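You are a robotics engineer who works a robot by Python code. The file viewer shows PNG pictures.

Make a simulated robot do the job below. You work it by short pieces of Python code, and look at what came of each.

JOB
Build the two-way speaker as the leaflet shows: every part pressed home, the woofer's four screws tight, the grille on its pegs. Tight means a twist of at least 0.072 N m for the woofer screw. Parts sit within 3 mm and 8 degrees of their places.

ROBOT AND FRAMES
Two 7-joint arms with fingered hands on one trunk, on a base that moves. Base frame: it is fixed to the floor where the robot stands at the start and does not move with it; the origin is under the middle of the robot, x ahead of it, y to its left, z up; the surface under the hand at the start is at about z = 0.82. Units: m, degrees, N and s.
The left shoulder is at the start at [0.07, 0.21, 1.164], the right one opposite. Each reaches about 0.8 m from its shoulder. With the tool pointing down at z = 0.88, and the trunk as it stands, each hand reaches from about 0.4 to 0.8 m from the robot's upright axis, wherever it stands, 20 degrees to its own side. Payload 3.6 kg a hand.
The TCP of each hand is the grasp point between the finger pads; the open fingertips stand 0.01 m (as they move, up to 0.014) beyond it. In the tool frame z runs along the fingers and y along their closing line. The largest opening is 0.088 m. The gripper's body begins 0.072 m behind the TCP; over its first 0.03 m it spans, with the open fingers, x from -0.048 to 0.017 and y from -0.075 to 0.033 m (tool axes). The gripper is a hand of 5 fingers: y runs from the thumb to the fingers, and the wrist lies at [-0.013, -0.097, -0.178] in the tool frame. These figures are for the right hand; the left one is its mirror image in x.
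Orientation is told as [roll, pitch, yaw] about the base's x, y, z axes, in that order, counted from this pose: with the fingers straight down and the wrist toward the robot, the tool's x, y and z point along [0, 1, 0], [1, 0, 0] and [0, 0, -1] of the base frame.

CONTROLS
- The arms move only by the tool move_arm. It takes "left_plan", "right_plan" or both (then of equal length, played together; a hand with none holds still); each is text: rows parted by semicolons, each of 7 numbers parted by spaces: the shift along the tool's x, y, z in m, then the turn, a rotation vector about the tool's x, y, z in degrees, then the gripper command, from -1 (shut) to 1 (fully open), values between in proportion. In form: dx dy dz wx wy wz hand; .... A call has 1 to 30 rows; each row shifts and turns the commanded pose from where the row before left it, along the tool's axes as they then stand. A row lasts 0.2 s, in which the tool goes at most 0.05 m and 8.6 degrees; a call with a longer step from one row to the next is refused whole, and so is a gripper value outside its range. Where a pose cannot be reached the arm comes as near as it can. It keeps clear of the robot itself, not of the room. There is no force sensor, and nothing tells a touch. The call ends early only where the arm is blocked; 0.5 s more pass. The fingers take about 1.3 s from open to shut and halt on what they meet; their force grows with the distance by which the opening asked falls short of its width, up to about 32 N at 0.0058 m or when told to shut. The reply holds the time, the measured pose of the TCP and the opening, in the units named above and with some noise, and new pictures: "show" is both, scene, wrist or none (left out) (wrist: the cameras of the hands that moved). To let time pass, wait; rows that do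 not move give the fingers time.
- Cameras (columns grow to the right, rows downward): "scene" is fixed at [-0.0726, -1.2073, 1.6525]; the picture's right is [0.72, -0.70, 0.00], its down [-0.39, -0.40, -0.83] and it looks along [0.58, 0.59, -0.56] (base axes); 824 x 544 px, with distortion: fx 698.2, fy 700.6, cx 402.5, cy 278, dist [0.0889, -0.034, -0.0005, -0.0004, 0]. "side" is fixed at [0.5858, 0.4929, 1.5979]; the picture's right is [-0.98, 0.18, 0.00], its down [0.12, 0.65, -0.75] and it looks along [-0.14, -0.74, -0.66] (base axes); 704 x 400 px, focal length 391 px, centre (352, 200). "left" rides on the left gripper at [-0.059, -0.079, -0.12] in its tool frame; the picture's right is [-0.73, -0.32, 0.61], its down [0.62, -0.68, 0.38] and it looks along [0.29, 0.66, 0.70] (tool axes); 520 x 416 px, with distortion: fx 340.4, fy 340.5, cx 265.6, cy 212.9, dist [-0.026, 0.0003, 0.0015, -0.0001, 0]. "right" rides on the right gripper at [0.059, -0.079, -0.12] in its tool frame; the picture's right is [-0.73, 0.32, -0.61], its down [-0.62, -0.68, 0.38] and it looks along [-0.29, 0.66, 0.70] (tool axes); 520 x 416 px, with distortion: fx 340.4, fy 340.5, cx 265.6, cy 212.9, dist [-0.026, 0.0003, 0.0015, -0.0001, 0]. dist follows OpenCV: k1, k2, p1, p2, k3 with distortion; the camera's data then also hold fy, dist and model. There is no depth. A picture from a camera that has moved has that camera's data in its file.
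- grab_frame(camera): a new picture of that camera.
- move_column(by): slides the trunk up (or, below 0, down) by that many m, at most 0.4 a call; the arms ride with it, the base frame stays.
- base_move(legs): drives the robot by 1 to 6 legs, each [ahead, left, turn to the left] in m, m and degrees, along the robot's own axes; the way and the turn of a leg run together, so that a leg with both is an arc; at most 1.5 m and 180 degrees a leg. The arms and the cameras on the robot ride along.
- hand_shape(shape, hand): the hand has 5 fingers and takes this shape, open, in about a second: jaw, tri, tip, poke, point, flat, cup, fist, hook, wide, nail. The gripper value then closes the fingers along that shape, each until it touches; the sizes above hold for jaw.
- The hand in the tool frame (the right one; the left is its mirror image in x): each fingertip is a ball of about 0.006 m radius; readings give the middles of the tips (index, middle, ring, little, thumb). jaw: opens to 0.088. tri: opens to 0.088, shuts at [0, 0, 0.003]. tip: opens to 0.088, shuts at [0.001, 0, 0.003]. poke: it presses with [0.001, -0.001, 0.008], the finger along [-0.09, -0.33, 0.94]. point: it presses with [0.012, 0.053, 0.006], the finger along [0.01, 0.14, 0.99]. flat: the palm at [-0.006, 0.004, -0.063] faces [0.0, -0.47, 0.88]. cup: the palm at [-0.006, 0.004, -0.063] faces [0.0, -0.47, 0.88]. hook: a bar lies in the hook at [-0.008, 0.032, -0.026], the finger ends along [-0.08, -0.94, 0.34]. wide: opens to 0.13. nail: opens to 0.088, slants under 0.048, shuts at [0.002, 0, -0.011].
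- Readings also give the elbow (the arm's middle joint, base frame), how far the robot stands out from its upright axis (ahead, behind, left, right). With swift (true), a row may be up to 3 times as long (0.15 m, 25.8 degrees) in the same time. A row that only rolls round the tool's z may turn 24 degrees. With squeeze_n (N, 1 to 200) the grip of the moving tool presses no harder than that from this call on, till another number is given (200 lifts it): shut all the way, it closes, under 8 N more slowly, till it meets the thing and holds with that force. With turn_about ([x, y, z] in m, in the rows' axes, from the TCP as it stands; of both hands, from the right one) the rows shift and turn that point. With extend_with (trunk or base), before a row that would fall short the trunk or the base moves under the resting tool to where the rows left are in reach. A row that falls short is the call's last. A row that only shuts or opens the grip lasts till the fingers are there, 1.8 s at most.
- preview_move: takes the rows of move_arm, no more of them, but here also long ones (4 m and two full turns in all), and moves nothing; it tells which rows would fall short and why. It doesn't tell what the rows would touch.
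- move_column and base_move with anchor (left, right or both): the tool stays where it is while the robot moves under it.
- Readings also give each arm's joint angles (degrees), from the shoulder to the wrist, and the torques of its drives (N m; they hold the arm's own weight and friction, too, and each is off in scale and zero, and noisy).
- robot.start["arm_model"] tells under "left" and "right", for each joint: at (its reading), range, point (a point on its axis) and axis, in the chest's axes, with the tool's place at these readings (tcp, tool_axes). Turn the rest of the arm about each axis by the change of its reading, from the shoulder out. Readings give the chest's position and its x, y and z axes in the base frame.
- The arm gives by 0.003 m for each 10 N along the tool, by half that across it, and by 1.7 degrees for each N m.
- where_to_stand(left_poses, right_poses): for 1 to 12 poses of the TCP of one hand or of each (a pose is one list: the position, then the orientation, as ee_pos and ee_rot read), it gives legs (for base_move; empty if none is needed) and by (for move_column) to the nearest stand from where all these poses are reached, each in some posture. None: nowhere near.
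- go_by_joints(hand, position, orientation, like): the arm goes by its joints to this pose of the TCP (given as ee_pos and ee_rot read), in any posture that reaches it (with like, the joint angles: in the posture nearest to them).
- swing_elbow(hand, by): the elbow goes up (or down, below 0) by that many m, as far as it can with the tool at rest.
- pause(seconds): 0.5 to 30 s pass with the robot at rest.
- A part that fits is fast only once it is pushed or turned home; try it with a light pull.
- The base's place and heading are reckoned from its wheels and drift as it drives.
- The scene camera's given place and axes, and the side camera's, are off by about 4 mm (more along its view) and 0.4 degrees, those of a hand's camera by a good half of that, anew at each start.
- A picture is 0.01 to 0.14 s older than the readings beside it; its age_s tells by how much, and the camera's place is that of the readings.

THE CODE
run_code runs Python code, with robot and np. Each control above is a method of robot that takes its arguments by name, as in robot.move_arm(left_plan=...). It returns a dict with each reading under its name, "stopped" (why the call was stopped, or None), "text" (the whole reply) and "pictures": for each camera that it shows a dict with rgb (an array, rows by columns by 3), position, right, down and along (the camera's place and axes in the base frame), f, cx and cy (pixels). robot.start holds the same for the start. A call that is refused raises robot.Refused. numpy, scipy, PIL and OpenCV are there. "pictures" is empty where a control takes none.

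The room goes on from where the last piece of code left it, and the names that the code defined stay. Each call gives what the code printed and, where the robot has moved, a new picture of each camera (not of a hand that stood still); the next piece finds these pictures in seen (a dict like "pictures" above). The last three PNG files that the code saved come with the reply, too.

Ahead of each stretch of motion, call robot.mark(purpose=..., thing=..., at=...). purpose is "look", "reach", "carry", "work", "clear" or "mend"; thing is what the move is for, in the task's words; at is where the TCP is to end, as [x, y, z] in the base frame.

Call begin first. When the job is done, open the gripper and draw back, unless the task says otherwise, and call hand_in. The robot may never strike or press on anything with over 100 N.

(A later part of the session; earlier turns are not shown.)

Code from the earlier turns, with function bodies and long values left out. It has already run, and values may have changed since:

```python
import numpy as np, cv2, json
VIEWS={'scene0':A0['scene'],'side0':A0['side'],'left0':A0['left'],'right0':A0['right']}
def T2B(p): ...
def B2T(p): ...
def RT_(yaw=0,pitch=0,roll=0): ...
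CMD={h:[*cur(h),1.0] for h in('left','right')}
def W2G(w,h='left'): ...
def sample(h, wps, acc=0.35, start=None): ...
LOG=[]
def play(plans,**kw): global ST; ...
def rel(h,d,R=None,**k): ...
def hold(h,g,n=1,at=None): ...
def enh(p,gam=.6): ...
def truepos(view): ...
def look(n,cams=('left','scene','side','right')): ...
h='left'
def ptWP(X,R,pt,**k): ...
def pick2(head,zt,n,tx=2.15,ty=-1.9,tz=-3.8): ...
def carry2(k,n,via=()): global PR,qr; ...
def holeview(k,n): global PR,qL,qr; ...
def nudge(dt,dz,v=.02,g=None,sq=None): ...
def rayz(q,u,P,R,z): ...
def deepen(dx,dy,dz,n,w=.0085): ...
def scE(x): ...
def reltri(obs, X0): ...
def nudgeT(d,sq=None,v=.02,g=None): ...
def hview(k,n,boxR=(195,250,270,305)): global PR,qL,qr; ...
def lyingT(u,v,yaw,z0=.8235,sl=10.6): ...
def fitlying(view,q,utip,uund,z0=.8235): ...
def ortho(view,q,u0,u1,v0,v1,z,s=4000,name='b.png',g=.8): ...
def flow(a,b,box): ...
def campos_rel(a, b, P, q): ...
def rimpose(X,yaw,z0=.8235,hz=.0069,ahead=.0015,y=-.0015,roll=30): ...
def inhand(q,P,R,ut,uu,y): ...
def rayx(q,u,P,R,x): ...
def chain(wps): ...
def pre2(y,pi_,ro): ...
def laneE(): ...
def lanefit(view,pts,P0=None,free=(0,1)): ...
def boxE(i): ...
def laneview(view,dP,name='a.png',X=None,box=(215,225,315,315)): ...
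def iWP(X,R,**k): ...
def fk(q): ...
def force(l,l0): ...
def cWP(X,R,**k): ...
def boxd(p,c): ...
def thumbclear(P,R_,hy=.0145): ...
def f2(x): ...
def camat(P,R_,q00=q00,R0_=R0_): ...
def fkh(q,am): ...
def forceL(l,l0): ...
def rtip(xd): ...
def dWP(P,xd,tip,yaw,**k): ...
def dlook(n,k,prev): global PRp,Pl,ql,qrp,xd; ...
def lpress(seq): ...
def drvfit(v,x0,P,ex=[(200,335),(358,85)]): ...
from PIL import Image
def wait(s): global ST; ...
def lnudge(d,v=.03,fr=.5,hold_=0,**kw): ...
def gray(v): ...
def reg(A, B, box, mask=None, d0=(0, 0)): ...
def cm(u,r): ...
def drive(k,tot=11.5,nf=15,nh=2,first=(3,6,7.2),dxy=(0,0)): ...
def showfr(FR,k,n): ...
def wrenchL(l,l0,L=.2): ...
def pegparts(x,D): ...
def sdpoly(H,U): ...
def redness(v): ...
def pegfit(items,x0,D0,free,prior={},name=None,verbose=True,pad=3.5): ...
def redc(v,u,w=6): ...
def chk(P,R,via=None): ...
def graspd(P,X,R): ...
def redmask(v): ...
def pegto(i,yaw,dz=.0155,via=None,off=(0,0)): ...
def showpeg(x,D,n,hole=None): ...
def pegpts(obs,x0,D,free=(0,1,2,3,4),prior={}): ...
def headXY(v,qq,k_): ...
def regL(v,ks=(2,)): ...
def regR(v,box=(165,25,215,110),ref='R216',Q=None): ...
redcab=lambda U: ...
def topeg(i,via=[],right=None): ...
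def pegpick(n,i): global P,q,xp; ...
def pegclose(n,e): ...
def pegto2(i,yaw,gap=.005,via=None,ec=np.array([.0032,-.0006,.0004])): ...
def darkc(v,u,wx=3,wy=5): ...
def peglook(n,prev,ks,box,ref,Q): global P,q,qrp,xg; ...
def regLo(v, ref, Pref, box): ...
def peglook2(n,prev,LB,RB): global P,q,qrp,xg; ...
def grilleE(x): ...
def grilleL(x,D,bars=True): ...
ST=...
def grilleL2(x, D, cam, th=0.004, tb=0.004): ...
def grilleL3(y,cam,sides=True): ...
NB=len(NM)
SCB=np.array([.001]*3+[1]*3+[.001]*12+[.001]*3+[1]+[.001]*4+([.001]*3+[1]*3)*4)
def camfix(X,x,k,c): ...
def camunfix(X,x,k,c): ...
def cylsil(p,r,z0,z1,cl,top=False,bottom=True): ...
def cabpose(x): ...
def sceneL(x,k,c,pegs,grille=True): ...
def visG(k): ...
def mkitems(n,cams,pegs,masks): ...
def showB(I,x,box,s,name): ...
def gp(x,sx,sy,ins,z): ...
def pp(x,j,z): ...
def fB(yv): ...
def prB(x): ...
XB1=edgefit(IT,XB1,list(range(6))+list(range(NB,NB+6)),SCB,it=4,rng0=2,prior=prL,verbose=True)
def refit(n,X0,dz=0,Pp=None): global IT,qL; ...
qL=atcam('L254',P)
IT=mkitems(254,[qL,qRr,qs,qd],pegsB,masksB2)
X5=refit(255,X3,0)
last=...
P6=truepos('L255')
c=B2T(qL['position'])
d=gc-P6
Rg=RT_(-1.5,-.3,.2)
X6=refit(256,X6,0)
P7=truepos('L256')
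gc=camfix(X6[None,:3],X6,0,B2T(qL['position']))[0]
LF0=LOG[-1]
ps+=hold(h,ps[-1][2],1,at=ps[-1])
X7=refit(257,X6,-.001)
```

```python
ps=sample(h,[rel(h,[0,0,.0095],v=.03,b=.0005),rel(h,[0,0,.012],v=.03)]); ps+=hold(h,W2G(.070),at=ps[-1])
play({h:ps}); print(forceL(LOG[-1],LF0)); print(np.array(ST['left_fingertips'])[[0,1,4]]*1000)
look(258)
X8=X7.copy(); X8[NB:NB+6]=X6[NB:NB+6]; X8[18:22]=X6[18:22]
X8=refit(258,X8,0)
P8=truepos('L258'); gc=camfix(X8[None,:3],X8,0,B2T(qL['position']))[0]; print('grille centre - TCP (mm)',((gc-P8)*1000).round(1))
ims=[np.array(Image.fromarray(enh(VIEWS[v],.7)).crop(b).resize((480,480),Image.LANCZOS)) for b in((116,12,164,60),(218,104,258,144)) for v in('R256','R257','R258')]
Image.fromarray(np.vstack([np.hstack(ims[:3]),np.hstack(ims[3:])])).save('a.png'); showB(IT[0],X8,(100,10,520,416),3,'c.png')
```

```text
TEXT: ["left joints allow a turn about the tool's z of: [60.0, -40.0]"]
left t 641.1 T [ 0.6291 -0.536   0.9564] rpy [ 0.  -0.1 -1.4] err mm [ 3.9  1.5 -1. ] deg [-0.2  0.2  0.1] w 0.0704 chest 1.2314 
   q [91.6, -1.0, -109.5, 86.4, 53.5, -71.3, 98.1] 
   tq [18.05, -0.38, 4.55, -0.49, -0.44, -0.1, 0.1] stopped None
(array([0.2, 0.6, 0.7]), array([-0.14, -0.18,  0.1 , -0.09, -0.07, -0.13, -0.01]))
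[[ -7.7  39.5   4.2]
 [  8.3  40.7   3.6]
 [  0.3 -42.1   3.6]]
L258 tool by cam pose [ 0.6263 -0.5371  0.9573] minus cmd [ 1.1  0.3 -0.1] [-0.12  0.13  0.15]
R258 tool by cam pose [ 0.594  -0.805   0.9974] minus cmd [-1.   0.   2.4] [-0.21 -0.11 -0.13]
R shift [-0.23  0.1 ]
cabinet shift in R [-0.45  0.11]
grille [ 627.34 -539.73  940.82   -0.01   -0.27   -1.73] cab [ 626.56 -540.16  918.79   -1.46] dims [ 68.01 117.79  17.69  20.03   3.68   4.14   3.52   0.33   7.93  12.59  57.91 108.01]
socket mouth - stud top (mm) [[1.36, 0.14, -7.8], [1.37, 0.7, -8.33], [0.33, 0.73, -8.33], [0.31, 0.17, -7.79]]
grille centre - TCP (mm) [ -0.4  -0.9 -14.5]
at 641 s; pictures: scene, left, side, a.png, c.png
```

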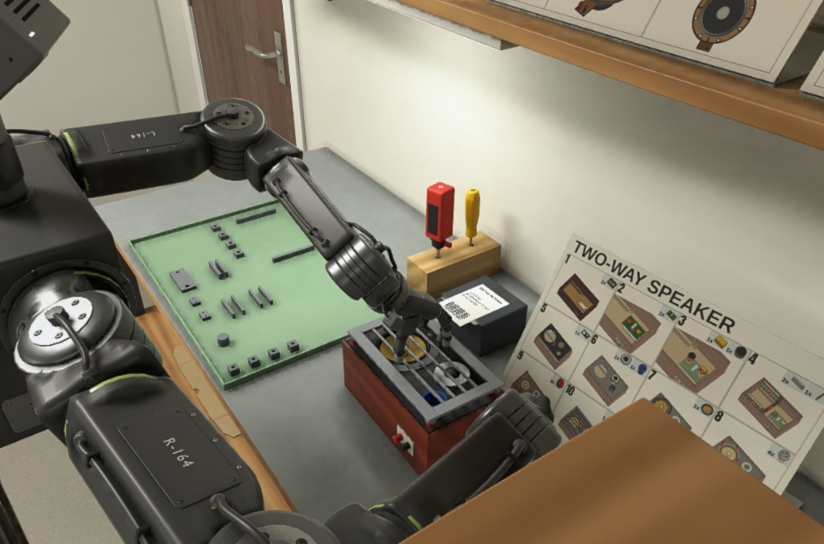

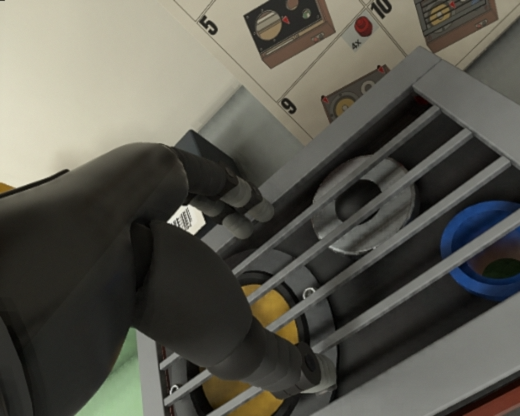

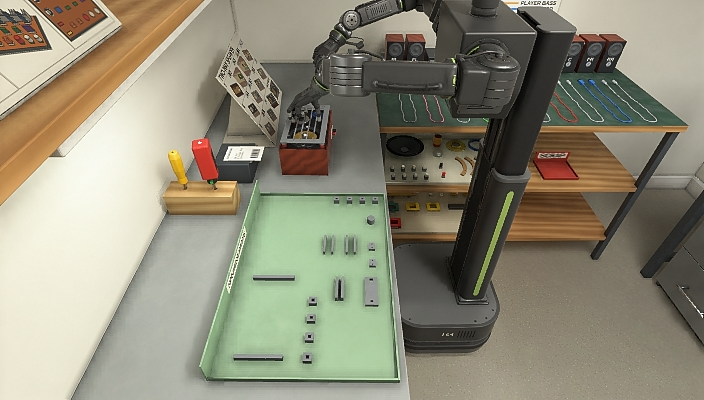

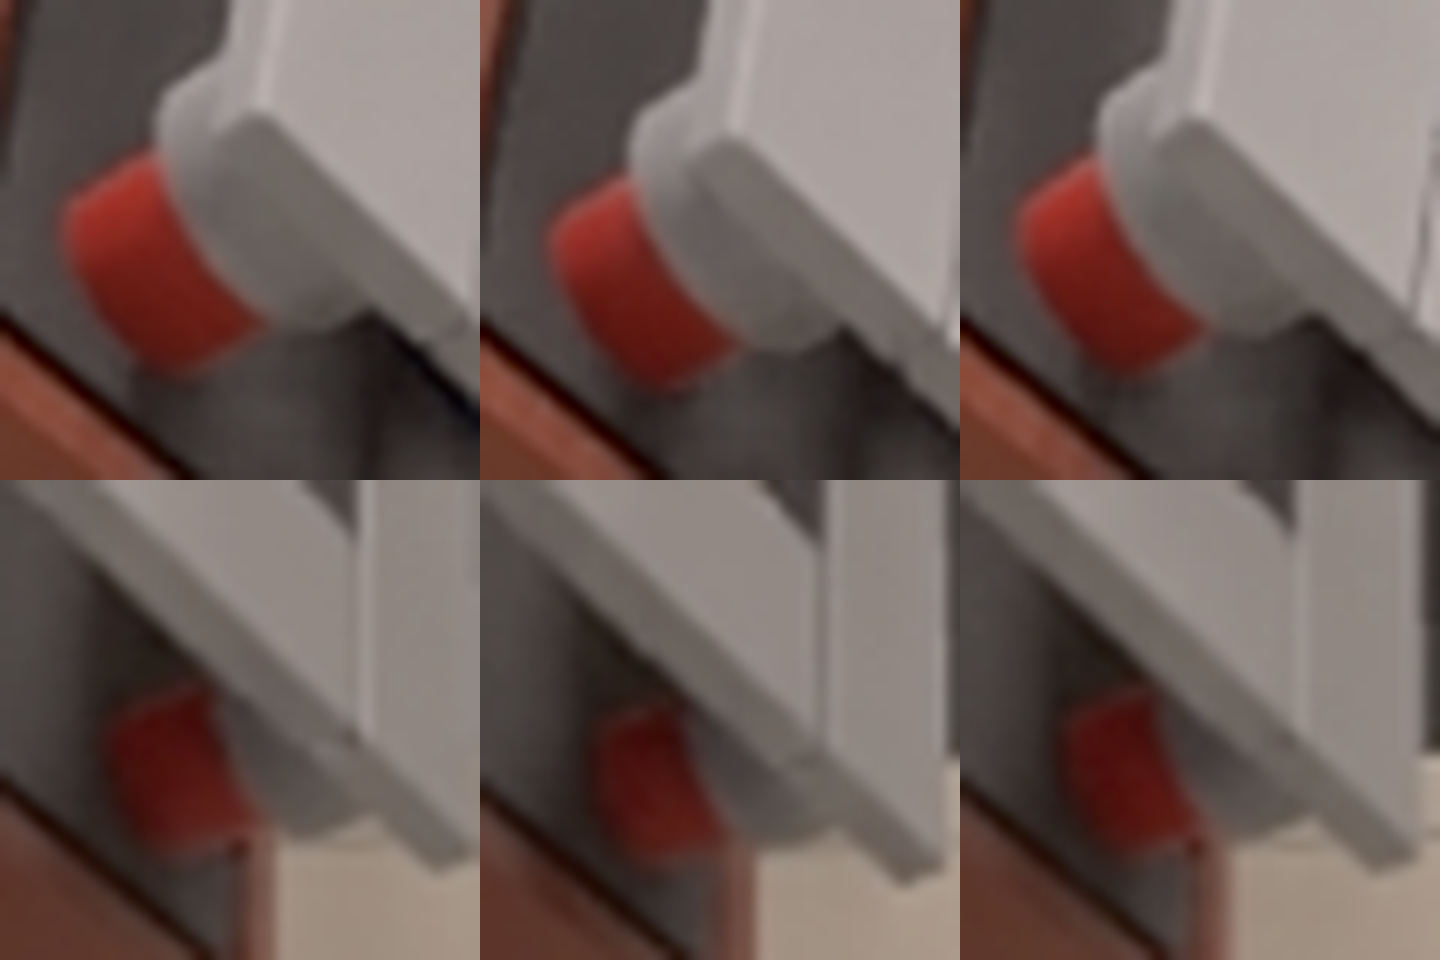

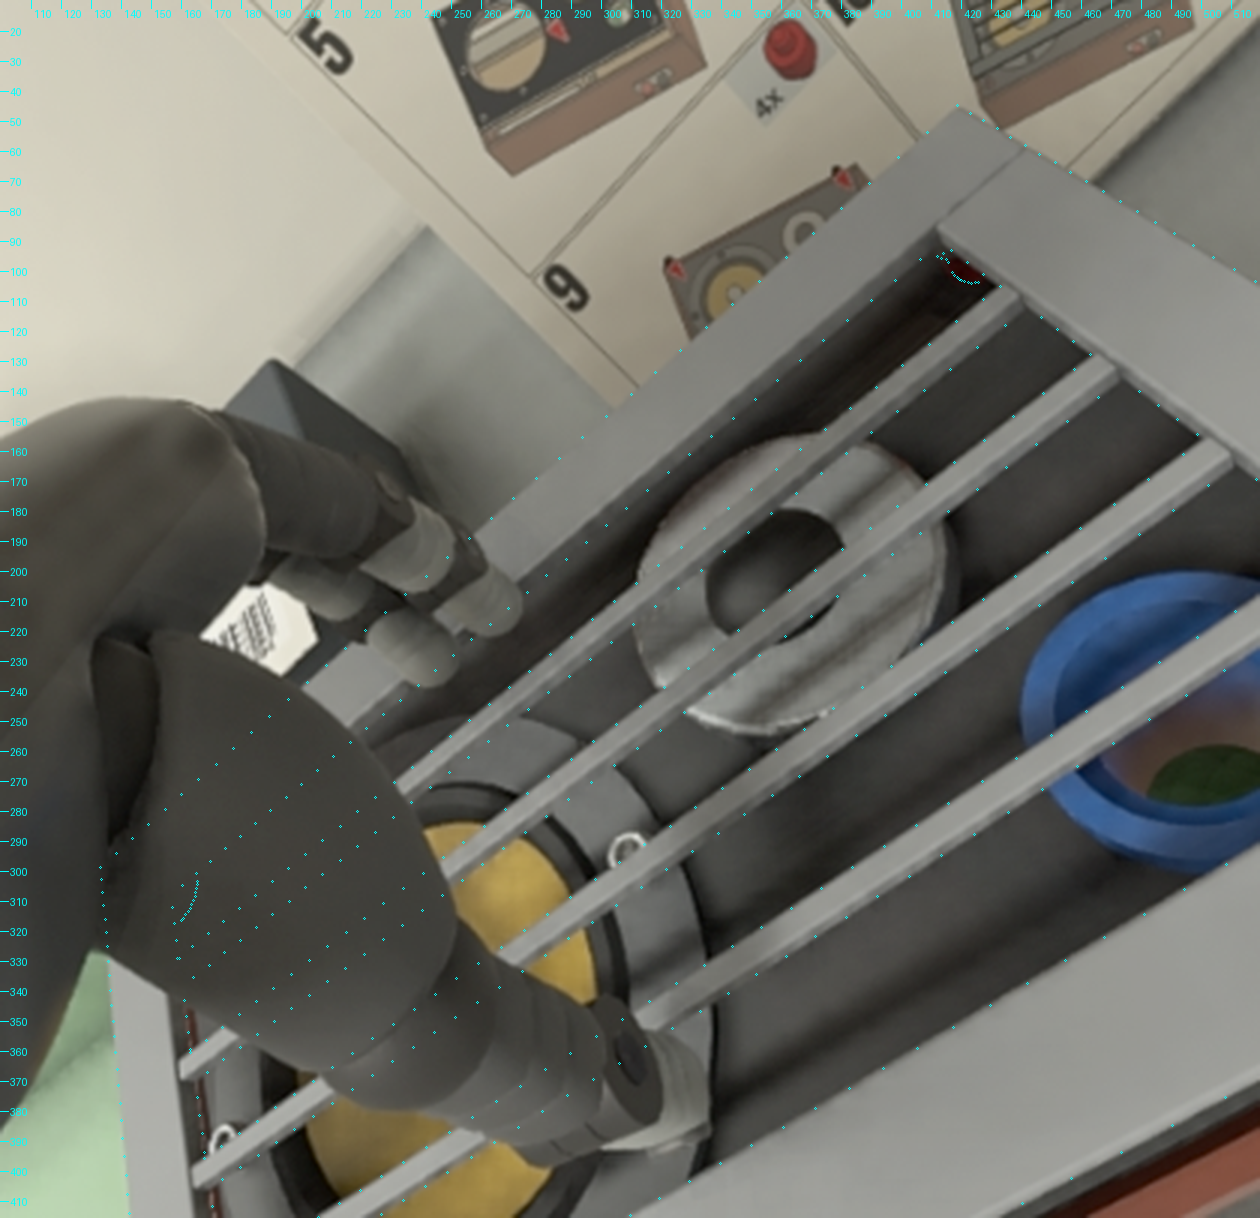

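```python
robot.mark(purpose='work',thing='light pull on the grille',at=list(CMD[h][0]+[0,0,-.011]))
ps=sample(h,[rel(h,[0,-.0006,-.0133],v=.04)]); ps+=hold(h,-1.,at=ps[-1])
play({h:ps},squeeze_n=6); print(np.array(ST['left_fingertips'])[[0,1,4]]*1000); LF1=LOG[-1]
look(259,('left','right'))
lpress([-1.3,-2.6,-2.6]); print(forceL(LOG[-1],LF1)); print(np.array(ST['left_fingertips'])[[0,1,4]]*1000)
look(260)
X9=refit(260,X8,0)
for v in('R259','R260'):
    print(v,'socket2',(reg(gray('R258'),gray(v),(129,14,160,46))-reg(gray('R258'),gray(v),(100,36,132,62))).round(2),'socket3',(reg(gray('R258'),gray(v),(236,112,260,136))-reg(gray('R258'),gray(v),(215,128,240,156))).round(2))
ims=[np.array(Image.fromarray(enh(VIEWS[v],.7)).crop(b).resize((480,480),Image.LANCZOS)) for b in((116,12,164,60),(218,104,258,144)) for v in('R258','R259','R260')]
Image.fromarray(np.vstack([np.hstack(ims[:3]),np.hstack(ims[3:])])).save('a.png')
```

```text
TEXT: ["left joints allow a turn about the tool's z of: [60.0, -40.0]"]
left t 643.5 T [ 0.6275 -0.5372  0.9421] rpy [ 0.  -0.1 -1.4] err mm [ 2.3  0.9 -2. ] deg [-0.2  0.2  0.1] w 0.0586 chest 1.232 
   q [88.6, -1.3, -109.1, 85.1, 50.8, -71.4, 97.8] 
   tq [19.09, -0.59, 4.58, -0.17, -0.52, -0.09, 0.11] stopped None
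[[ -7.1  35.4   2.9]
 [  8.1  36.1   2.6]
 [ -0.1 -37.1   2. ]]
L259 tool by cam pose [ 0.6266 -0.5386  0.943 ] minus cmd [ 1.4 -0.5 -1.1] [-0.29  0.17  0.06]
R259 tool by cam pose [ 0.5939 -0.805   0.9972] minus cmd [-1.1 -0.   2.2] [-0.22 -0.1  -0.13]
TEXT: ["left joints allow a turn about the tool's z of: [60.0, -40.0]"]
left t 644.3 T [ 0.6278 -0.5377  0.9448] rpy [ 0.  -0.1 -1.4] err mm [ 2.6  0.3 -1.9] deg [-0.2  0.2  0.1] w 0.0585 chest 1.232 
   q [88.8, -1.2, -108.9, 85.2, 50.9, -71.6, 97.7] 
   tq [19.54, 0.15, 4.86, -0.28, -0.57, -0.14, 0.17] stopped None
(array([-0.2, -0.8, -1. ]), array([-0.06,  0.34,  0.17,  0.11,  0.06,  0.11,  0.07]))
[[ -7.1  35.4   2.9]
 [  8.1  36.1   2.6]
 [ -1.3 -36.7   2. ]]
L260 tool by cam pose [ 0.6274 -0.5384  0.9448] minus cmd [ 2.2 -0.3 -1.9] [-0.2   0.17  0.06]
R260 tool by cam pose [ 0.5939 -0.805   0.9972] minus cmd [-1.1  0.   2.2] [-0.22 -0.1  -0.13]
R shift [-0.04  0.03]
cabinet shift in R [-0.06 -0.02]
grille [ 627.05 -540.24  942.88   -0.14   -0.23   -1.58] cab [ 626.67 -540.03  918.79   -1.49] dims [ 68.01 117.79  17.69  20.03   3.68   4.14   3.52   0.33   7.93  12.59  57.91 108.01]
socket mouth - stud top (mm) [[0.6, -0.34, -6.02], [0.61, -0.16, -6.49], [0.27, -0.15, -5.97], [0.26, -0.33, -5.5]]
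R259 socket2 [ 0.05 -0.31] socket3 [ 0.08 -0.04]
R260 socket2 [ 2.47 -0.97] socket3 [ 2.09 -0.61]
at 644 s; pictures: scene, left, side, a.png
```

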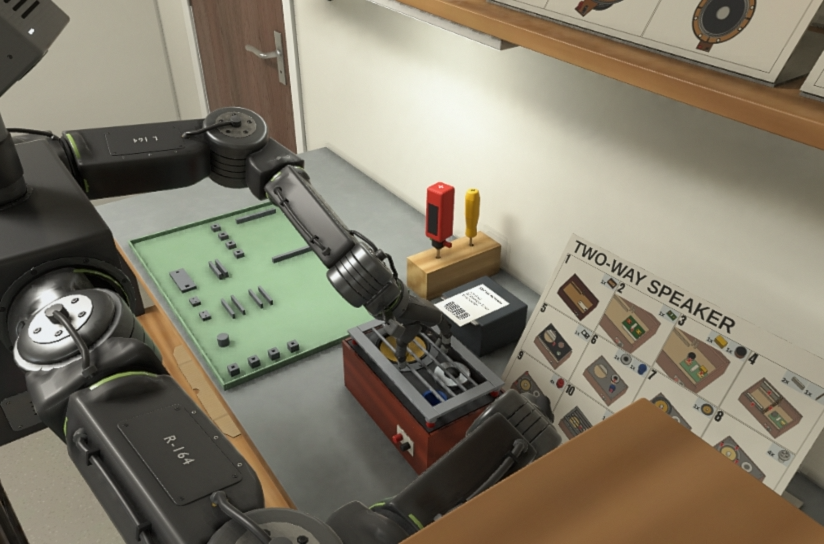

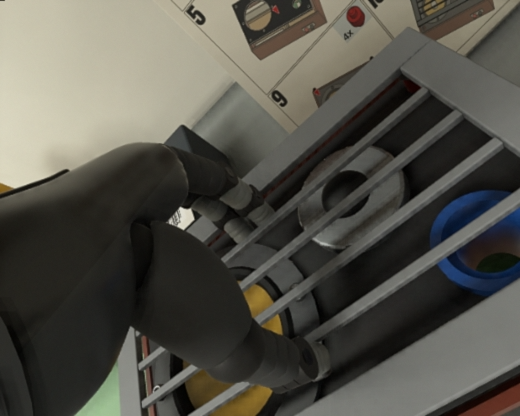

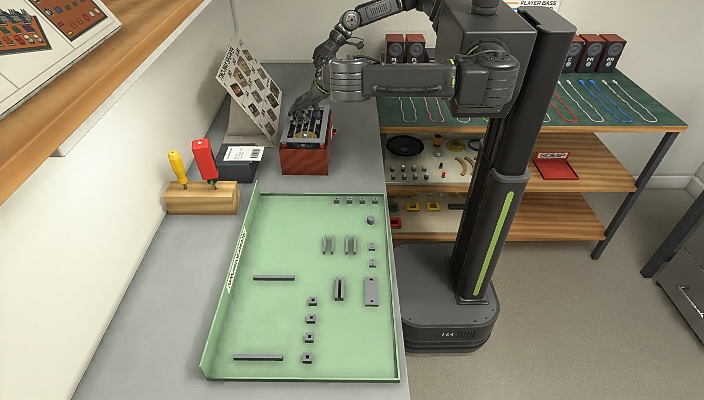

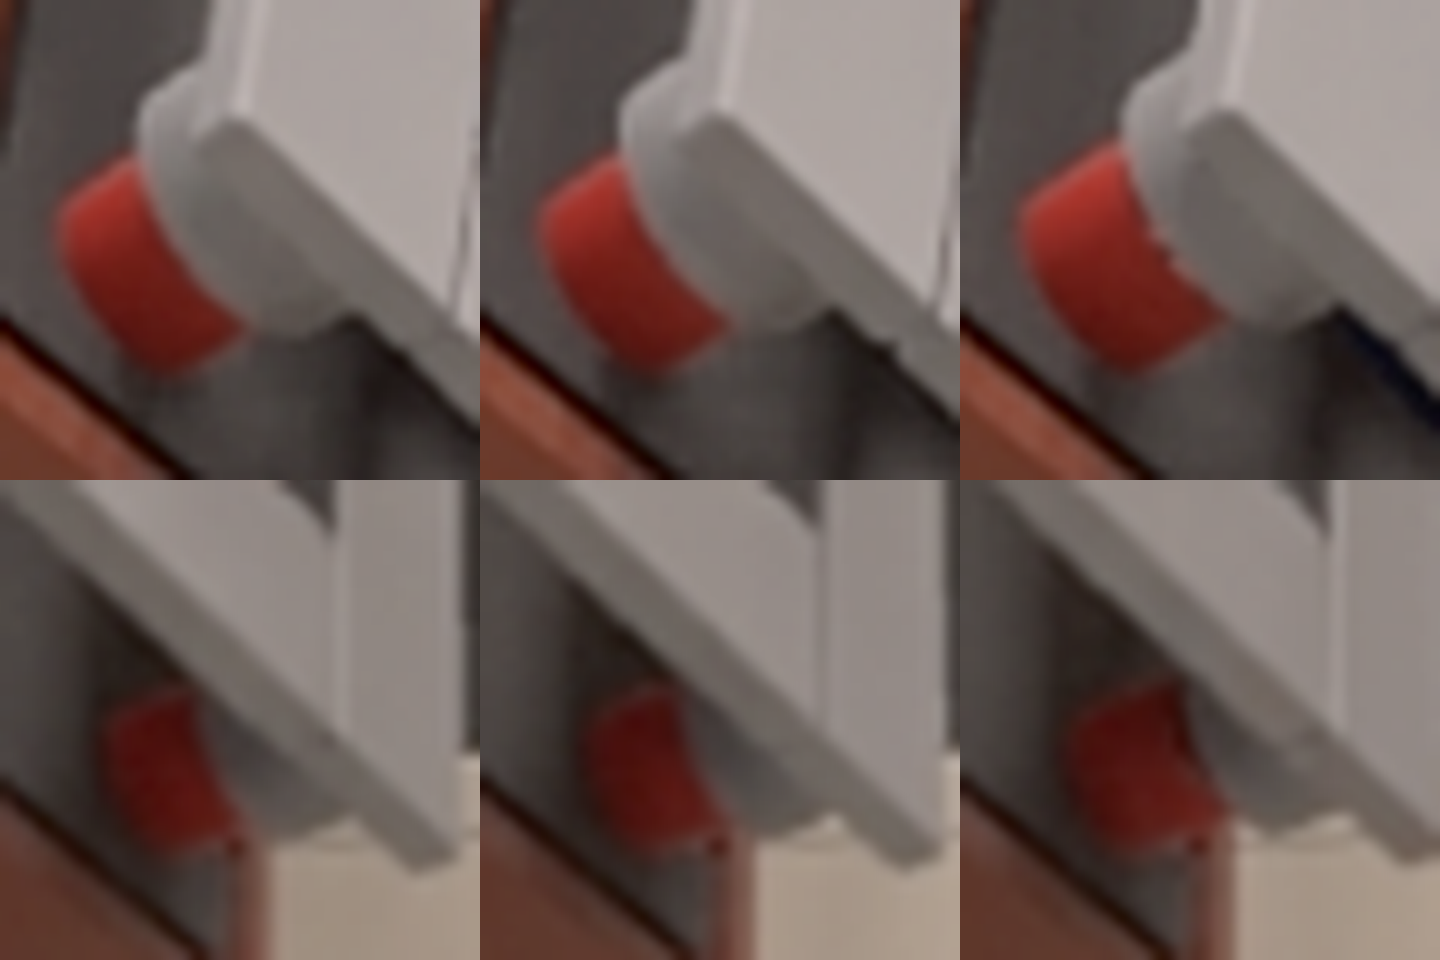

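```python
for i in range(236,len(LOG)):
    l=LOG[i]; p=B2T(np.array(l['left_ee_pos'])); d=np.linalg.norm(np.array(l['left_ee_pos'])-LOG[i-1]['left_ee_pos'])
    print(i,l['time_s'],l['left_width'],p,forceL(l,LOG[i-1])[0] if d<.03 else '')
for v in VIEWS:
    if v[0]=='L' and v[1:].isdigit() and int(v[1:])>=214 and 'cmd' in VIEWS[v]:
        V=VIEWS[v]; print(v,B2T(V['cmd'][0]),'true-cmd z',round((truepos(v)-B2T(V['cmd'][0]))[2]*1000,1))
```

```text
236 545.0 0.0148 [ 0.5755 -0.4279  0.9448] [ 0.3 -0.9 -0.9]
237 545.8 0.0001 [ 0.5756 -0.4283  0.9443] [-0.1  1.5  2.9]
238 546.6 0.0009 [ 0.5729 -0.4275  0.9423] [-0.2 -0.5  6.1]
239 547.9 0.0008 [ 0.5729 -0.4281  0.9365] [-0.1  3.3  9.8]
240 549.2 0.0026 [ 0.5734 -0.4259  0.9362] [  2.   -4.2 -18.8]
241 550.8 0.0159 [ 0.5729 -0.4284  0.9376] [-1.8  0.6  0.2]
242 555.5 0.0194 [0.5697 0.116  0.8529] 
243 557.1 0.0 [0.5697 0.1151 0.8533] [ 1.  -0.   4.2]
244 558.5 0.0 [0.5692 0.1123 0.8841] 
245 562.9 0.0 [ 0.6905 -0.4305  0.9498] 
246 564.0 0.0 [ 0.689  -0.4286  0.9491] [0.2 0.5 1.1]
247 565.1 0.0 [ 0.6892 -0.4297  0.9453] [-1.1  1.4  4.4]
248 566.5 0.0 [ 0.6892 -0.428   0.9372] [-0.6  0.6  7.6]
249 568.2 0.0 [ 0.6903 -0.4298  0.9389] [  1.7  -2.3 -15.2]
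250 569.8 0.0147 [ 0.6904 -0.4298  0.9392] [0.3 0.5 2.7]
251 574.8 0.0179 [0.57   0.1604 0.8531] 
252 576.0 0.0031 [0.5703 0.1607 0.8531] [0.  0.3 0.3]
253 577.3 0.0001 [0.5708 0.1588 0.8818] [-5.   0.   4.4]
254 582.7 0.0001 [ 0.6846 -0.647   0.9565] 
255 583.7 0.0001 [ 0.6837 -0.6433  0.9509] [-0.6  1.5  1.4]
256 585.0 0.0001 [ 0.6837 -0.6469  0.9456] [0.1 1.  4.2]
257 586.7 0.0001 [ 0.6829 -0.6481  0.9356] [ 2.  -1.1 17.6]
258 587.6 0.0001 [ 0.6842 -0.6465  0.9371] [ -1.3  -2.1 -23. ]
259 589.2 0.0156 [ 0.6844 -0.6461  0.937 ] [-0.2  2.3  0.5]
260 595.2 0.0185 [0.5703 0.2052 0.8526] 
261 597.5 0.0044 [0.5706 0.205  0.8529] [ 1.2 -0.2  2.7]
262 598.8 0.0031 [0.5694 0.2042 0.8821] [-3.6  0.1  0.9]
263 604.4 0.003 [ 0.568  -0.6445  0.9568] 
264 605.7 0.003 [ 0.5691 -0.6427  0.9446] [-0.7  3.   5.8]
265 607.4 0.0016 [ 0.5659 -0.6445  0.9357] [ 2.  -5.4 10.1]
266 609.0 0.0012 [ 0.5685 -0.6441  0.9382] [ -1.5   0.2 -16.5]
267 610.5 0.0156 [ 0.5687 -0.6436  0.9384] [0.3 3.9 1.9]
268 614.8 0.0834 [ 0.6633 -0.159   0.8924] 
269 615.7 0.0846 [ 0.6634 -0.159   0.8926] [-0.6 -0.   0.3]
270 617.1 0.0725 [ 0.6669 -0.1591  0.8516] 
271 619.2 0.0711 [ 0.6668 -0.1605  0.8359] [ 0.8 -0.5  0.1]
272 620.6 0.0585 [ 0.6668 -0.1595  0.8366] [-1.4  0.5 -0.2]
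273 625.6 0.0571 [ 0.6269 -0.5366  0.9605] 
274 626.5 0.0571 [ 0.6249 -0.5356  0.9509] [-0.5  1.8  2.4]
275 627.8 0.0566 [ 0.6265 -0.5357  0.9435] [-1.  -0.3  0.9]
276 629.2 0.0564 [ 0.6254 -0.5376  0.9375] [-0.4  1.9  2. ]
277 630.8 0.0398 [ 0.6243 -0.5366  0.9327] [-3.  -0.2  3.3]
278 634.9 0.0672 [ 0.6271 -0.5366  0.9358] [ 2.2 -1.6 -4.8]
279 637.8 0.0473 [ 0.6294 -0.5391  0.9572] [ 2.3 -0.2 -1.4]
280 639.8 0.0479 [ 0.6268 -0.5367  0.9509] [-0.8 -1.  19.2]
281 641.1 0.0704 [ 0.6291 -0.536   0.9564] [  0.8   1.6 -18.4]
282 643.5 0.0586 [ 0.6275 -0.5372  0.9421] [ 0.8 -0.4 -2.1]
283 644.3 0.0585 [ 0.6278 -0.5377  0.9448] [-0.2 -0.8 -1. ]
L214 [0.5648 0.0686 0.8495] true-cmd z -3.2
L215 [0.5646 0.0702 0.8791] true-cmd z -3.5
L216 [ 0.572  -0.43    0.9439] true-cmd z 0.4
L217 [ 0.5656 -0.4298  0.9412] true-cmd z 1.2
L218 [ 0.5658 -0.4298  0.9342] true-cmd z 1.4
L219 [ 0.5658 -0.4298  0.9232] true-cmd z 8.5
L220 [ 0.5618 -0.4288  0.9692] true-cmd z 0.4
L221 [ 0.5721 -0.4294  0.9433] true-cmd z 1.2
L222 [ 0.5702 -0.4283  0.9387] true-cmd z 2.7
L223 [ 0.5688 -0.4279  0.9297] true-cmd z 6.7
L224 [ 0.5688 -0.4279  0.9369] true-cmd z -0.0
L225 [0.567  0.115  0.8567] true-cmd z -3.8
L226 [0.567  0.113  0.8867] true-cmd z -2.2
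L227 [ 0.6861 -0.4303  0.951 ] true-cmd z -0.6
L228 [ 0.6863 -0.4289  0.9513] true-cmd z -1.2
L229 [ 0.6868 -0.4298  0.9453] true-cmd z -0.1
L230 [ 0.6868 -0.4298  0.9328] true-cmd z 4.5
L231 [ 0.6868 -0.4298  0.9408] true-cmd z -1.9
L232 [0.5674 0.16   0.8567] true-cmd z -3.6
L233 [0.5674 0.158  0.8867] true-cmd z -4.3
L234 [ 0.6819 -0.6467  0.957 ] true-cmd z -0.1
L235 [ 0.6804 -0.6452  0.9508] true-cmd z 0.1
L236 [ 0.6804 -0.6469  0.944 ] true-cmd z 2.0
L237 [ 0.6804 -0.6469  0.928 ] true-cmd z 8.7
L238 [ 0.6804 -0.6469  0.938 ] true-cmd z -0.4
L239 [0.5678 0.2051 0.8567] true-cmd z -3.8
L240 [0.5678 0.2031 0.8867] true-cmd z -4.8
L241 [ 0.5645 -0.6445  0.9565] true-cmd z -0.4
L242 [ 0.5639 -0.6438  0.9445] true-cmd z 0.7
L243 [ 0.5639 -0.6438  0.93  ] true-cmd z 6.6
L244 [ 0.5639 -0.6438  0.9388] true-cmd z 0.0
L245 [ 0.5639 -0.6438  0.9388] true-cmd z 0.0
L246 [ 0.662 -0.161  0.895] true-cmd z -2.5
L247 [ 0.6641 -0.1604  0.855 ] true-cmd z -2.9
L248 [ 0.6644 -0.1601  0.8389] true-cmd z -2.4
L249 [ 0.6644 -0.1601  0.8389] true-cmd z -2.8
L250 [ 0.6244 -0.5373  0.9619] true-cmd z -1.0
L251 [ 0.6235 -0.5368  0.9514] true-cmd z -0.6
L252 [ 0.6241 -0.5371  0.9449] true-cmd z -0.2
L253 [ 0.6239 -0.5373  0.9369] true-cmd z 1.3
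L254 [ 0.6239 -0.5373  0.9314] true-cmd z 1.7
L255 [ 0.6244 -0.5378  0.9364] true-cmd z -0.8
L256 [ 0.6262 -0.5381  0.9589] true-cmd z -1.4
L257 [ 0.6252 -0.5375  0.9454] true-cmd z 6.1
L258 [ 0.6252 -0.5375  0.9574] true-cmd z -0.4
L259 [ 0.6252 -0.5381  0.9441] true-cmd z -1.4
L260 [ 0.6252 -0.5381  0.9467] true-cmd z -1.8
at 644 s; pictures: none, as the robot has not moved
```

```python
def sock(v,ref='R258'):
    a=reg(gray(ref),gray(v),(129,14,160,46))-reg(gray(ref),gray(v),(100,36,132,62)); b=reg(gray(ref),gray(v),(236,112,260,136))-reg(gray(ref),gray(v),(215,128,240,156))
    print(v,'socket2 px',a.round(2),'socket3 px',b.round(2))
robot.mark(purpose='work',thing='press the grille home',at=list(CMD[h][0]+[0,0,-.003]))
lpress([1.3,2.6]); print(forceL(LOG[-1],LF1))
look(261); sock('R261'); X10=refit(261,X8,0.001)
```

```text
TEXT: ["left joints allow a turn about the tool's z of: [60.0, -40.0]"]
left t 645.3 T [ 0.6281 -0.5373  0.9432] rpy [-0.  -0.2 -1.4] err mm [ 2.9  0.8 -0.9] deg [-0.2  0.1  0.1] w 0.0584 chest 1.232 
   q [88.6, -1.3, -109.0, 85.1, 50.7, -71.5, 97.8] 
   tq [17.86, -0.14, 4.12, 0.06, -0.29, -0.04, 0.09] stopped None
(array([ 0.1, -0.2,  2.3]), array([-0.19,  0.37,  0.31,  0.13,  0.01,  0.08,  0.  ]))
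L261 tool by cam pose [ 0.6273 -0.5373  0.9437] minus cmd [ 2.1  0.8 -0.4] [-0.1   0.19  0.1 ]
R261 tool by cam pose [ 0.5938 -0.8049  0.9972] minus cmd [-1.2  0.1  2.2] [-0.22 -0.1  -0.13]
R261 socket2 px [1.22 0.01] socket3 px [ 1.11 -0.14]
R shift [-0.05  0.08]
cabinet shift in R [-0.14  0.13]
grille [ 627.06 -540.41  941.95   -0.08   -0.24   -1.58] cab [ 626.6  -540.    918.79   -1.42] dims [ 68.01 117.79  17.69  20.03   3.68   4.14   3.52   0.33   7.93  12.59  57.91 108.01]
socket mouth - stud top (mm) [[0.81, -0.6, -6.83], [0.82, -0.27, -7.32], [0.21, -0.26, -7.02], [0.2, -0.58, -6.53]]
at 645 s; pictures: scene, side
```

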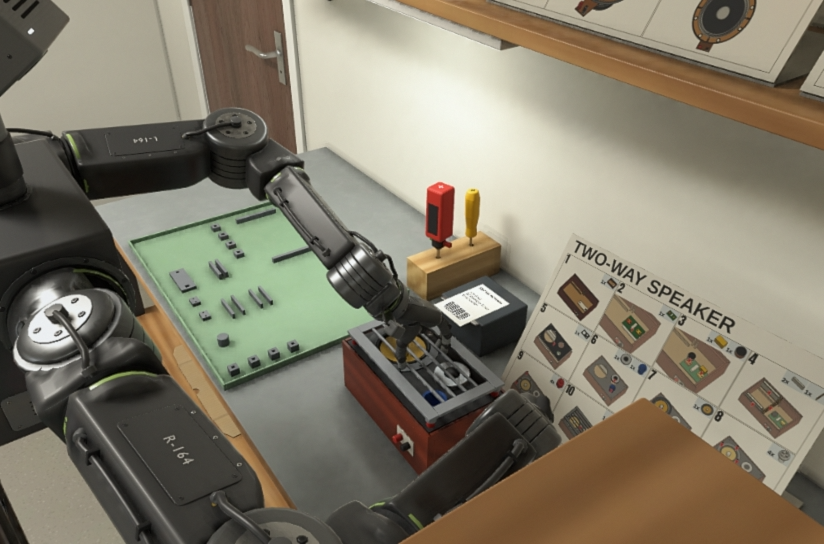

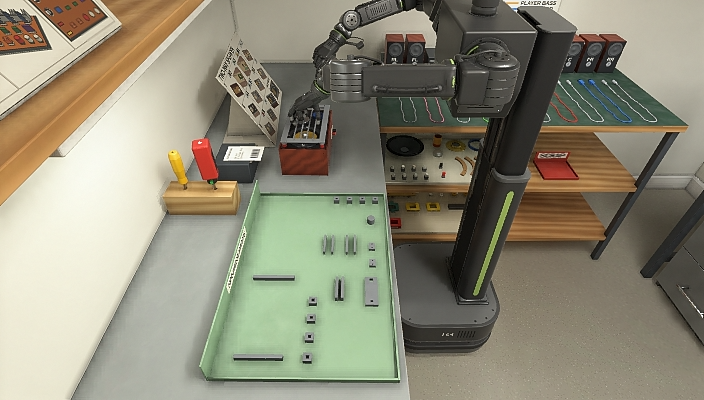

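```python
for v in('R253','R255','R256','R257'): sock(v)
lpress([.8,1.5]); print(forceL(LOG[-1],LF0)); print(np.array(ST['left_fingertips'])[[0,1,4]]*1000)
look(262); sock('R262'); X10=refit(262,X8,0.0005)
```

```text
R253 socket2 px [0.62 1.06] socket3 px [ 0.25 -0.13]
R255 socket2 px [2.44 0.46] socket3 px [ 1.4  -0.14]
R256 socket2 px [ 1.6  -0.52] socket3 px [ 1.15 -0.28]
R257 socket2 px [-0.16  0.22] socket3 px [0.22 0.05]
TEXT: ["left joints allow a turn about the tool's z of: [60.0, -40.0]"]
left t 645.8 T [ 0.6281 -0.5374  0.9426] rpy [-0.  -0.2 -1.4] err mm [ 2.9  0.7 -0. ] deg [-0.2  0.1  0.1] w 0.0583 chest 1.2321 
   q [88.5, -1.4, -109.0, 84.9, 50.7, -71.5, 97.7] 
   tq [16.37, -1.25, 3.72, -0.25, -0.27, 0.22, 0.03] stopped None
(array([-0.4,  2.5,  4.8]), array([-0.14, -0.36,  0.01, -0.1 , -0.14, -0.19, -0.11]))
[[ -7.1  35.4   2.9]
 [  8.1  36.1   2.6]
 [ -1.3 -36.7   2. ]]
L262 tool by cam pose [ 0.627  -0.5394  0.9441] minus cmd [ 1.8 -1.3  1.5] [-0.12  0.13  0.08]
R262 tool by cam pose [ 0.5936 -0.8048  0.9974] minus cmd [-1.4  0.2  2.4] [-0.23 -0.12 -0.13]
R262 socket2 px [1.1  0.15] socket3 px [ 0.93 -0.15]
R shift [-0.02  0.27]
cabinet shift in R [-0.08  0.5 ]
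grille [ 627.07 -540.43  941.8    -0.08   -0.21   -1.55] cab [ 626.64 -540.01  918.79   -1.41] dims [ 68.01 117.79  17.69  20.03   3.68   4.14   3.52   0.33   7.93  12.59  57.91 108.01]
socket mouth - stud top (mm) [[0.75, -0.59, -7.01], [0.76, -0.29, -7.43], [0.21, -0.28, -7.15], [0.2, -0.57, -6.73]]
at 646 s; pictures: scene, side
```

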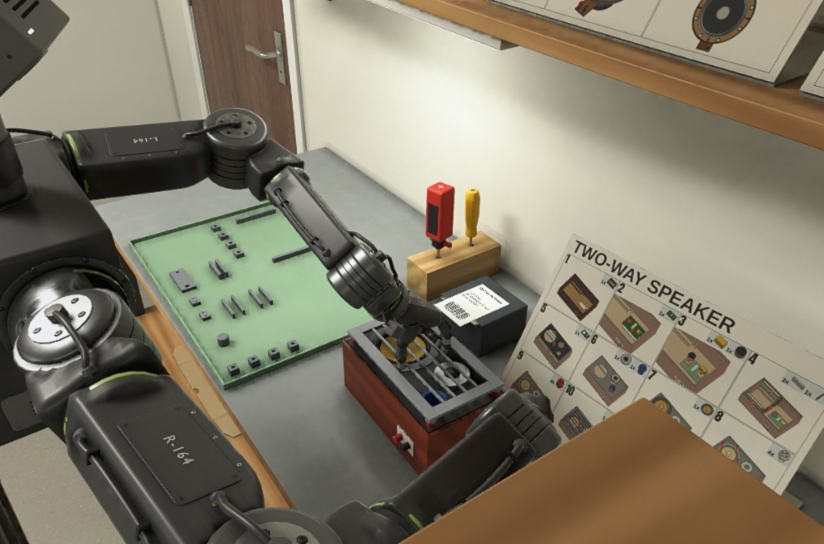

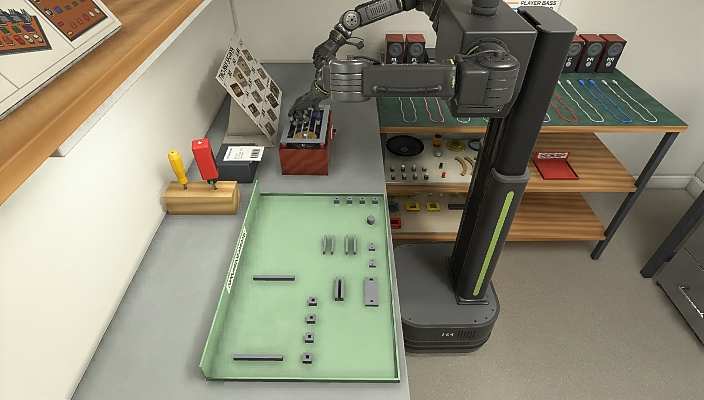

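```python
for i in range(1,100):
    l=LOG[i]; p=B2T(np.array(l['left_ee_pos'])); d=np.linalg.norm(np.array(l['left_ee_pos'])-LOG[i-1]['left_ee_pos'])
    if p[1]<-.42: print(i,l['time_s'],l['left_width'],p,forceL(l,LOG[i-1])[0] if d<.03 else '')
```

```text
5 23.6 0.041 [ 0.6196 -0.5987  0.9648] 
6 25.2 0.041 [ 0.6206 -0.6057  0.8794] 
7 26.6 0.041 [ 0.6196 -0.6052  0.8568] [ 1.3  0.4 -0.8]
8 28.1 0.0364 [ 0.6176 -0.6047  0.8425] [-2.7  0.4  0. ]
9 33.1 0.0001 [ 0.6196 -0.6011  0.8772] 
10 35.0 0.0001 [ 0.6186 -0.6021  0.8685] [-0.3  2.3 31.1]
11 36.9 0.0305 [ 0.6193 -0.6034  0.8765] [  0.1  -1.7 -30.6]
12 39.1 0.0292 [ 0.6185 -0.6042  0.8528] [ 1.7  0.6 16.1]
13 40.0 0.0306 [ 0.6185 -0.6049  0.852 ] [-0.5  1.2  8.5]
14 41.8 0.0213 [ 0.6193 -0.6048  0.854 ] [ -1.   -0.8 -28.8]
18 55.4 0.0089 [ 0.6213 -0.6303  0.9237] 
19 57.5 0.0075 [ 0.624  -0.6319  0.8752] 
20 58.8 0.0073 [ 0.6233 -0.6323  0.8683] [-0.7  2.   7.7]
21 59.9 0.009 [ 0.6227 -0.6336  0.8612] [ 3.4 -4.4  4.6]
22 61.4 0.0085 [ 0.6214 -0.6326  0.8645] [ -1.1  -1.1 -14.4]
25 76.3 0.0171 [ 0.6208 -0.5781  0.9139] 
26 77.5 0.0171 [ 0.6214 -0.5757  0.8726] 
27 78.7 0.0174 [ 0.6214 -0.5777  0.8677] [ 2.6 -1.1  4.8]
28 79.9 0.0182 [ 0.6209 -0.5754  0.8597] [-2.2  6.   9.2]
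29 81.2 0.0166 [ 0.6208 -0.5765  0.8614] [  1.5  -4.9 -15.2]
30 82.8 0.0341 [ 0.6211 -0.5753  0.8616] [-1.  -0.4  0.1]
33 93.9 0.0083 [ 0.6541 -0.4837  0.9504] 
34 95.7 0.0095 [ 0.6605 -0.4835  0.9472] [ 0.1 -3.8  1.6]
35 98.5 0.0092 [ 0.6399 -0.5053  0.9164] 
36 100.5 0.0092 [ 0.6492 -0.4831  0.9071] [1.3 1.1 0.2]
37 102.0 0.0086 [ 0.66   -0.4844  0.8934] [-2.2 -3.6  2.2]
38 103.3 0.0167 [ 0.6631 -0.4834  0.8935] [ 2.1  0.3 -5.7]
39 105.5 0.0175 [ 0.6707 -0.4836  0.9044] [1.9 1.5 1.3]
40 107.1 0.0044 [ 0.6723 -0.4845  0.9028] [-1.1  0.4  1.3]
41 108.7 0.0062 [ 0.6722 -0.4819  0.8967] [-9.1  5.9 21.6]
43 117.6 0.0109 [ 0.6038 -0.4937  0.9508] 
44 119.4 0.0109 [ 0.5959 -0.4795  0.9006] 
45 120.4 0.0105 [ 0.5935 -0.4791  0.8924] [ 0.4 -0.8 -0.7]
46 124.4 0.005 [ 0.5835 -0.4801  0.8993] [ 1.1  0.2 -2.8]
47 125.6 0.0054 [ 0.5837 -0.4814  0.8947] [ 3.2 -0.3 17.7]
50 138.2 0.0034 [ 0.626  -0.5443  0.9841] 
51 139.3 0.0034 [ 0.6249 -0.5454  0.974 ] [-0.8  0.7  0.6]
52 140.9 0.0034 [ 0.6257 -0.5467  0.9471] [0.3 0.4 0.2]
53 142.8 0.0034 [ 0.6266 -0.5467  0.8984] 
54 143.9 0.0012 [ 0.6248 -0.5477  0.8888] [2.8 0.2 9.6]
55 147.3 0.0484 [ 0.6375 -0.5194  0.9661] 
60 167.9 0.0225 [ 0.6469 -0.5463  0.9331] 
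61 169.2 0.0225 [ 0.6467 -0.5471  0.9225] [ 1.5 -0.8 -0.3]
62 170.3 0.0226 [ 0.646  -0.5472  0.9161] [ 0.2  0.3 14.2]
63 172.5 0.0474 [ 0.6448 -0.5471  0.9155] [ -1.2   0.2 -12.4]
67 187.6 0.0474 [ 0.6503 -0.5841  0.9659] 
68 188.7 0.0474 [ 0.6549 -0.5813  0.954 ] [-0.5  1.8  2.1]
69 190.0 0.0482 [ 0.6524 -0.5824  0.9362] [-0.   0.6 -0.3]
70 190.9 0.0415 [ 0.6525 -0.5837  0.9287] [-1.   3.4 11.1]
71 191.5 0.0415 [ 0.6523 -0.5836  0.9286] [ 0.4 -0.4  9.2]
72 192.4 0.0407 [ 0.6526 -0.5835  0.9289] [  0.5  -3.4 -22.7]
73 194.1 0.066 [ 0.653  -0.5841  0.9292] [1.8 0.  3.3]
76 205.8 0.0268 [ 0.5997 -0.6126  0.9929] 
77 206.9 0.0268 [ 0.5979 -0.6135  0.9748] [-0.4  1.   0.8]
78 208.5 0.0268 [ 0.5975 -0.6129  0.9354] 
79 209.7 0.0223 [ 0.598  -0.6134  0.9298] [ 2.7  2.1 20.8]
80 211.7 0.0473 [ 0.5957 -0.6154  0.929 ] [ -2.   -2.  -21.2]
81 213.9 0.0228 [ 0.5965 -0.6133  0.942 ] [ 0.  -0.4 -0.6]
82 215.1 0.0224 [ 0.5961 -0.612   0.938 ] [ 2.8  0.7 19.2]
86 230.9 0.011 [ 0.629  -0.4823  0.9849] 
87 232.7 0.011 [ 0.6271 -0.482   0.9348] 
88 233.9 0.0106 [ 0.6277 -0.4827  0.9253] [-1.6  2.4  5.7]
89 234.9 0.0104 [ 0.6279 -0.4824  0.9271] [ 1.  -2.3 -4.9]
90 236.4 0.011 [ 0.6285 -0.4819  0.9252] [ 1.5 -0.4 -0.1]
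91 237.4 0.0113 [ 0.6268 -0.4812  0.9246] [-0.5  2.3 16.2]
92 238.0 0.0111 [ 0.6267 -0.4812  0.9249] [  1.9  -2.3 -10.1]
93 239.8 0.0276 [ 0.626  -0.4816  0.9253] [-2.   0.7 -1.8]
at 646 s; pictures: none, as the robot has not moved
```

```python
pH=VIEWS['L256']['cmd'][0]+T2B([-.001,.0006,0]); pP=VIEWS['L257']['cmd'][0].copy()
p0,R_,_=CMD[h]
ps=[(p0+[0,0,.0012],R_,W2G(.062)),(p0+[0,0,.0012],R_,W2G(.070))]
ps+=sample(h,[dict(p=pH+[0,0,-.001],v=.05)],start=list(ps[-1])); ps+=hold(h,W2G(.048),at=ps[-1])
play({h:ps}); print(np.array(ST['left_fingertips'])[[0,1,4]]*1000); LF0=LOG[-1]
look(263); sock('R263')
X11=X8.copy(); X11=refit(263,X11,0.001)
P9=truepos('L263'); gc=camfix(X11[None,:3],X11,0,B2T(qL['position']))[0]; d=gc-P9; print('grille centre - TCP (mm)',(d*1000).round(1))
if abs(d[0])<.0022 and abs(X11[4])<1 and abs(X11[3])<1:
    robot.mark(purpose='work',thing='press the grille home',at=list(pP+[0,0,.006]))
    pP2=pP+T2B([np.clip(d[0]*.6,-.001,.001),0,-.003])
    ps=sample(h,[dict(p=pP2+[0,0,.011],v=.02,b=.001),dict(p=pP2,v=.014)]); ps+=hold(h,ps[-1][2],2,at=ps[-1])
    play({h:ps}); print(forceL(LOG[-1],LF0)); print(np.array(ST['left_fingertips'])[[0,1,4]]*1000)
    look(264); sock('R264')
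```

```text
TEXT: ["left joints allow a turn about the tool's z of: [60.0, -40.0]"]
left t 649.0 T [ 0.6263 -0.5366  0.9568] rpy [ 0.  -0.1 -1.4] err mm [ 1.2  0.9 -1.1] deg [-0.2  0.2  0.1] w 0.0478 chest 1.232 
   q [89.7, -0.7, -107.7, 86.1, 51.8, -72.6, 96.9] 
   tq [18.48, -0.07, 4.37, -0.4, -0.47, -0.08, 0.12] stopped None
[[ -7.4  30.1   3.7]
 [  8.8  30.4   3.3]
 [ -0.1 -30.6   2. ]]
L263 tool by cam pose [ 0.6283 -0.5378  0.9575] minus cmd [ 3.1 -0.3 -0.5] [-0.2   0.19  0.13]
R263 tool by cam pose [ 0.5938 -0.8049  0.9972] minus cmd [-1.2  0.1  2.2] [-0.22 -0.1  -0.13]
R263 socket2 px [1.85 0.17] socket3 px [ 1.15 -0.23]
R shift [0.   0.06]
cabinet shift in R [-0.01  0.1 ]
grille [ 627.67 -539.96  942.09    0.03   -0.25   -1.6 ] cab [ 626.69 -540.19  918.79   -1.53] dims [ 68.01 117.79  17.69  20.03   3.68   4.14   3.52   0.33   7.93  12.59  57.91 108.01]
socket mouth - stud top (mm) [[1.17, 0.16, -6.47], [1.17, 0.31, -6.97], [0.89, 0.32, -7.11], [0.89, 0.17, -6.61]]
grille centre - TCP (mm) [ -0.2  -0.2 -13.8]
TEXT: ["left joints allow a turn about the tool's z of: [60.0, -40.0]"]
left t 650.8 T [ 0.6276 -0.5363  0.9512] rpy [-0.4 -1.3 -1.2] err mm [2.6 1.1 8.8] deg [-0.6 -1.   0.3] w 0.0474 chest 1.2362 
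   q [88.7, -1.0, -108.3, 85.5, 49.8, -72.2, 97.9] 
   tq [6.6, -0.8, -1.01, 0.24, 1.71, 0.35, -0.1] stopped None
(array([-0.7,  3.1, 24.4]), array([-1.05,  0.3 ,  1.5 , -0.57,  0.06, -0.22, -0.12]))
[[ -7.5  29.6   3. ]
 [  7.7  29.3   3.4]
 [ -0.1 -30.6   2. ]]
L264 tool by cam pose [ 0.6264 -0.5377  0.9515] minus cmd [ 1.3 -0.2  9.1] [-0.42 -0.92  0.23]
R264 tool by cam pose [ 0.5919 -0.8045  0.9967] minus cmd [-3.1  0.5  1.7] [-0.02 -0.21 -0.12]
R264 socket2 px [0.11 0.6 ] socket3 px [0.31 0.03]
at 651 s; pictures: scene, left, side
```

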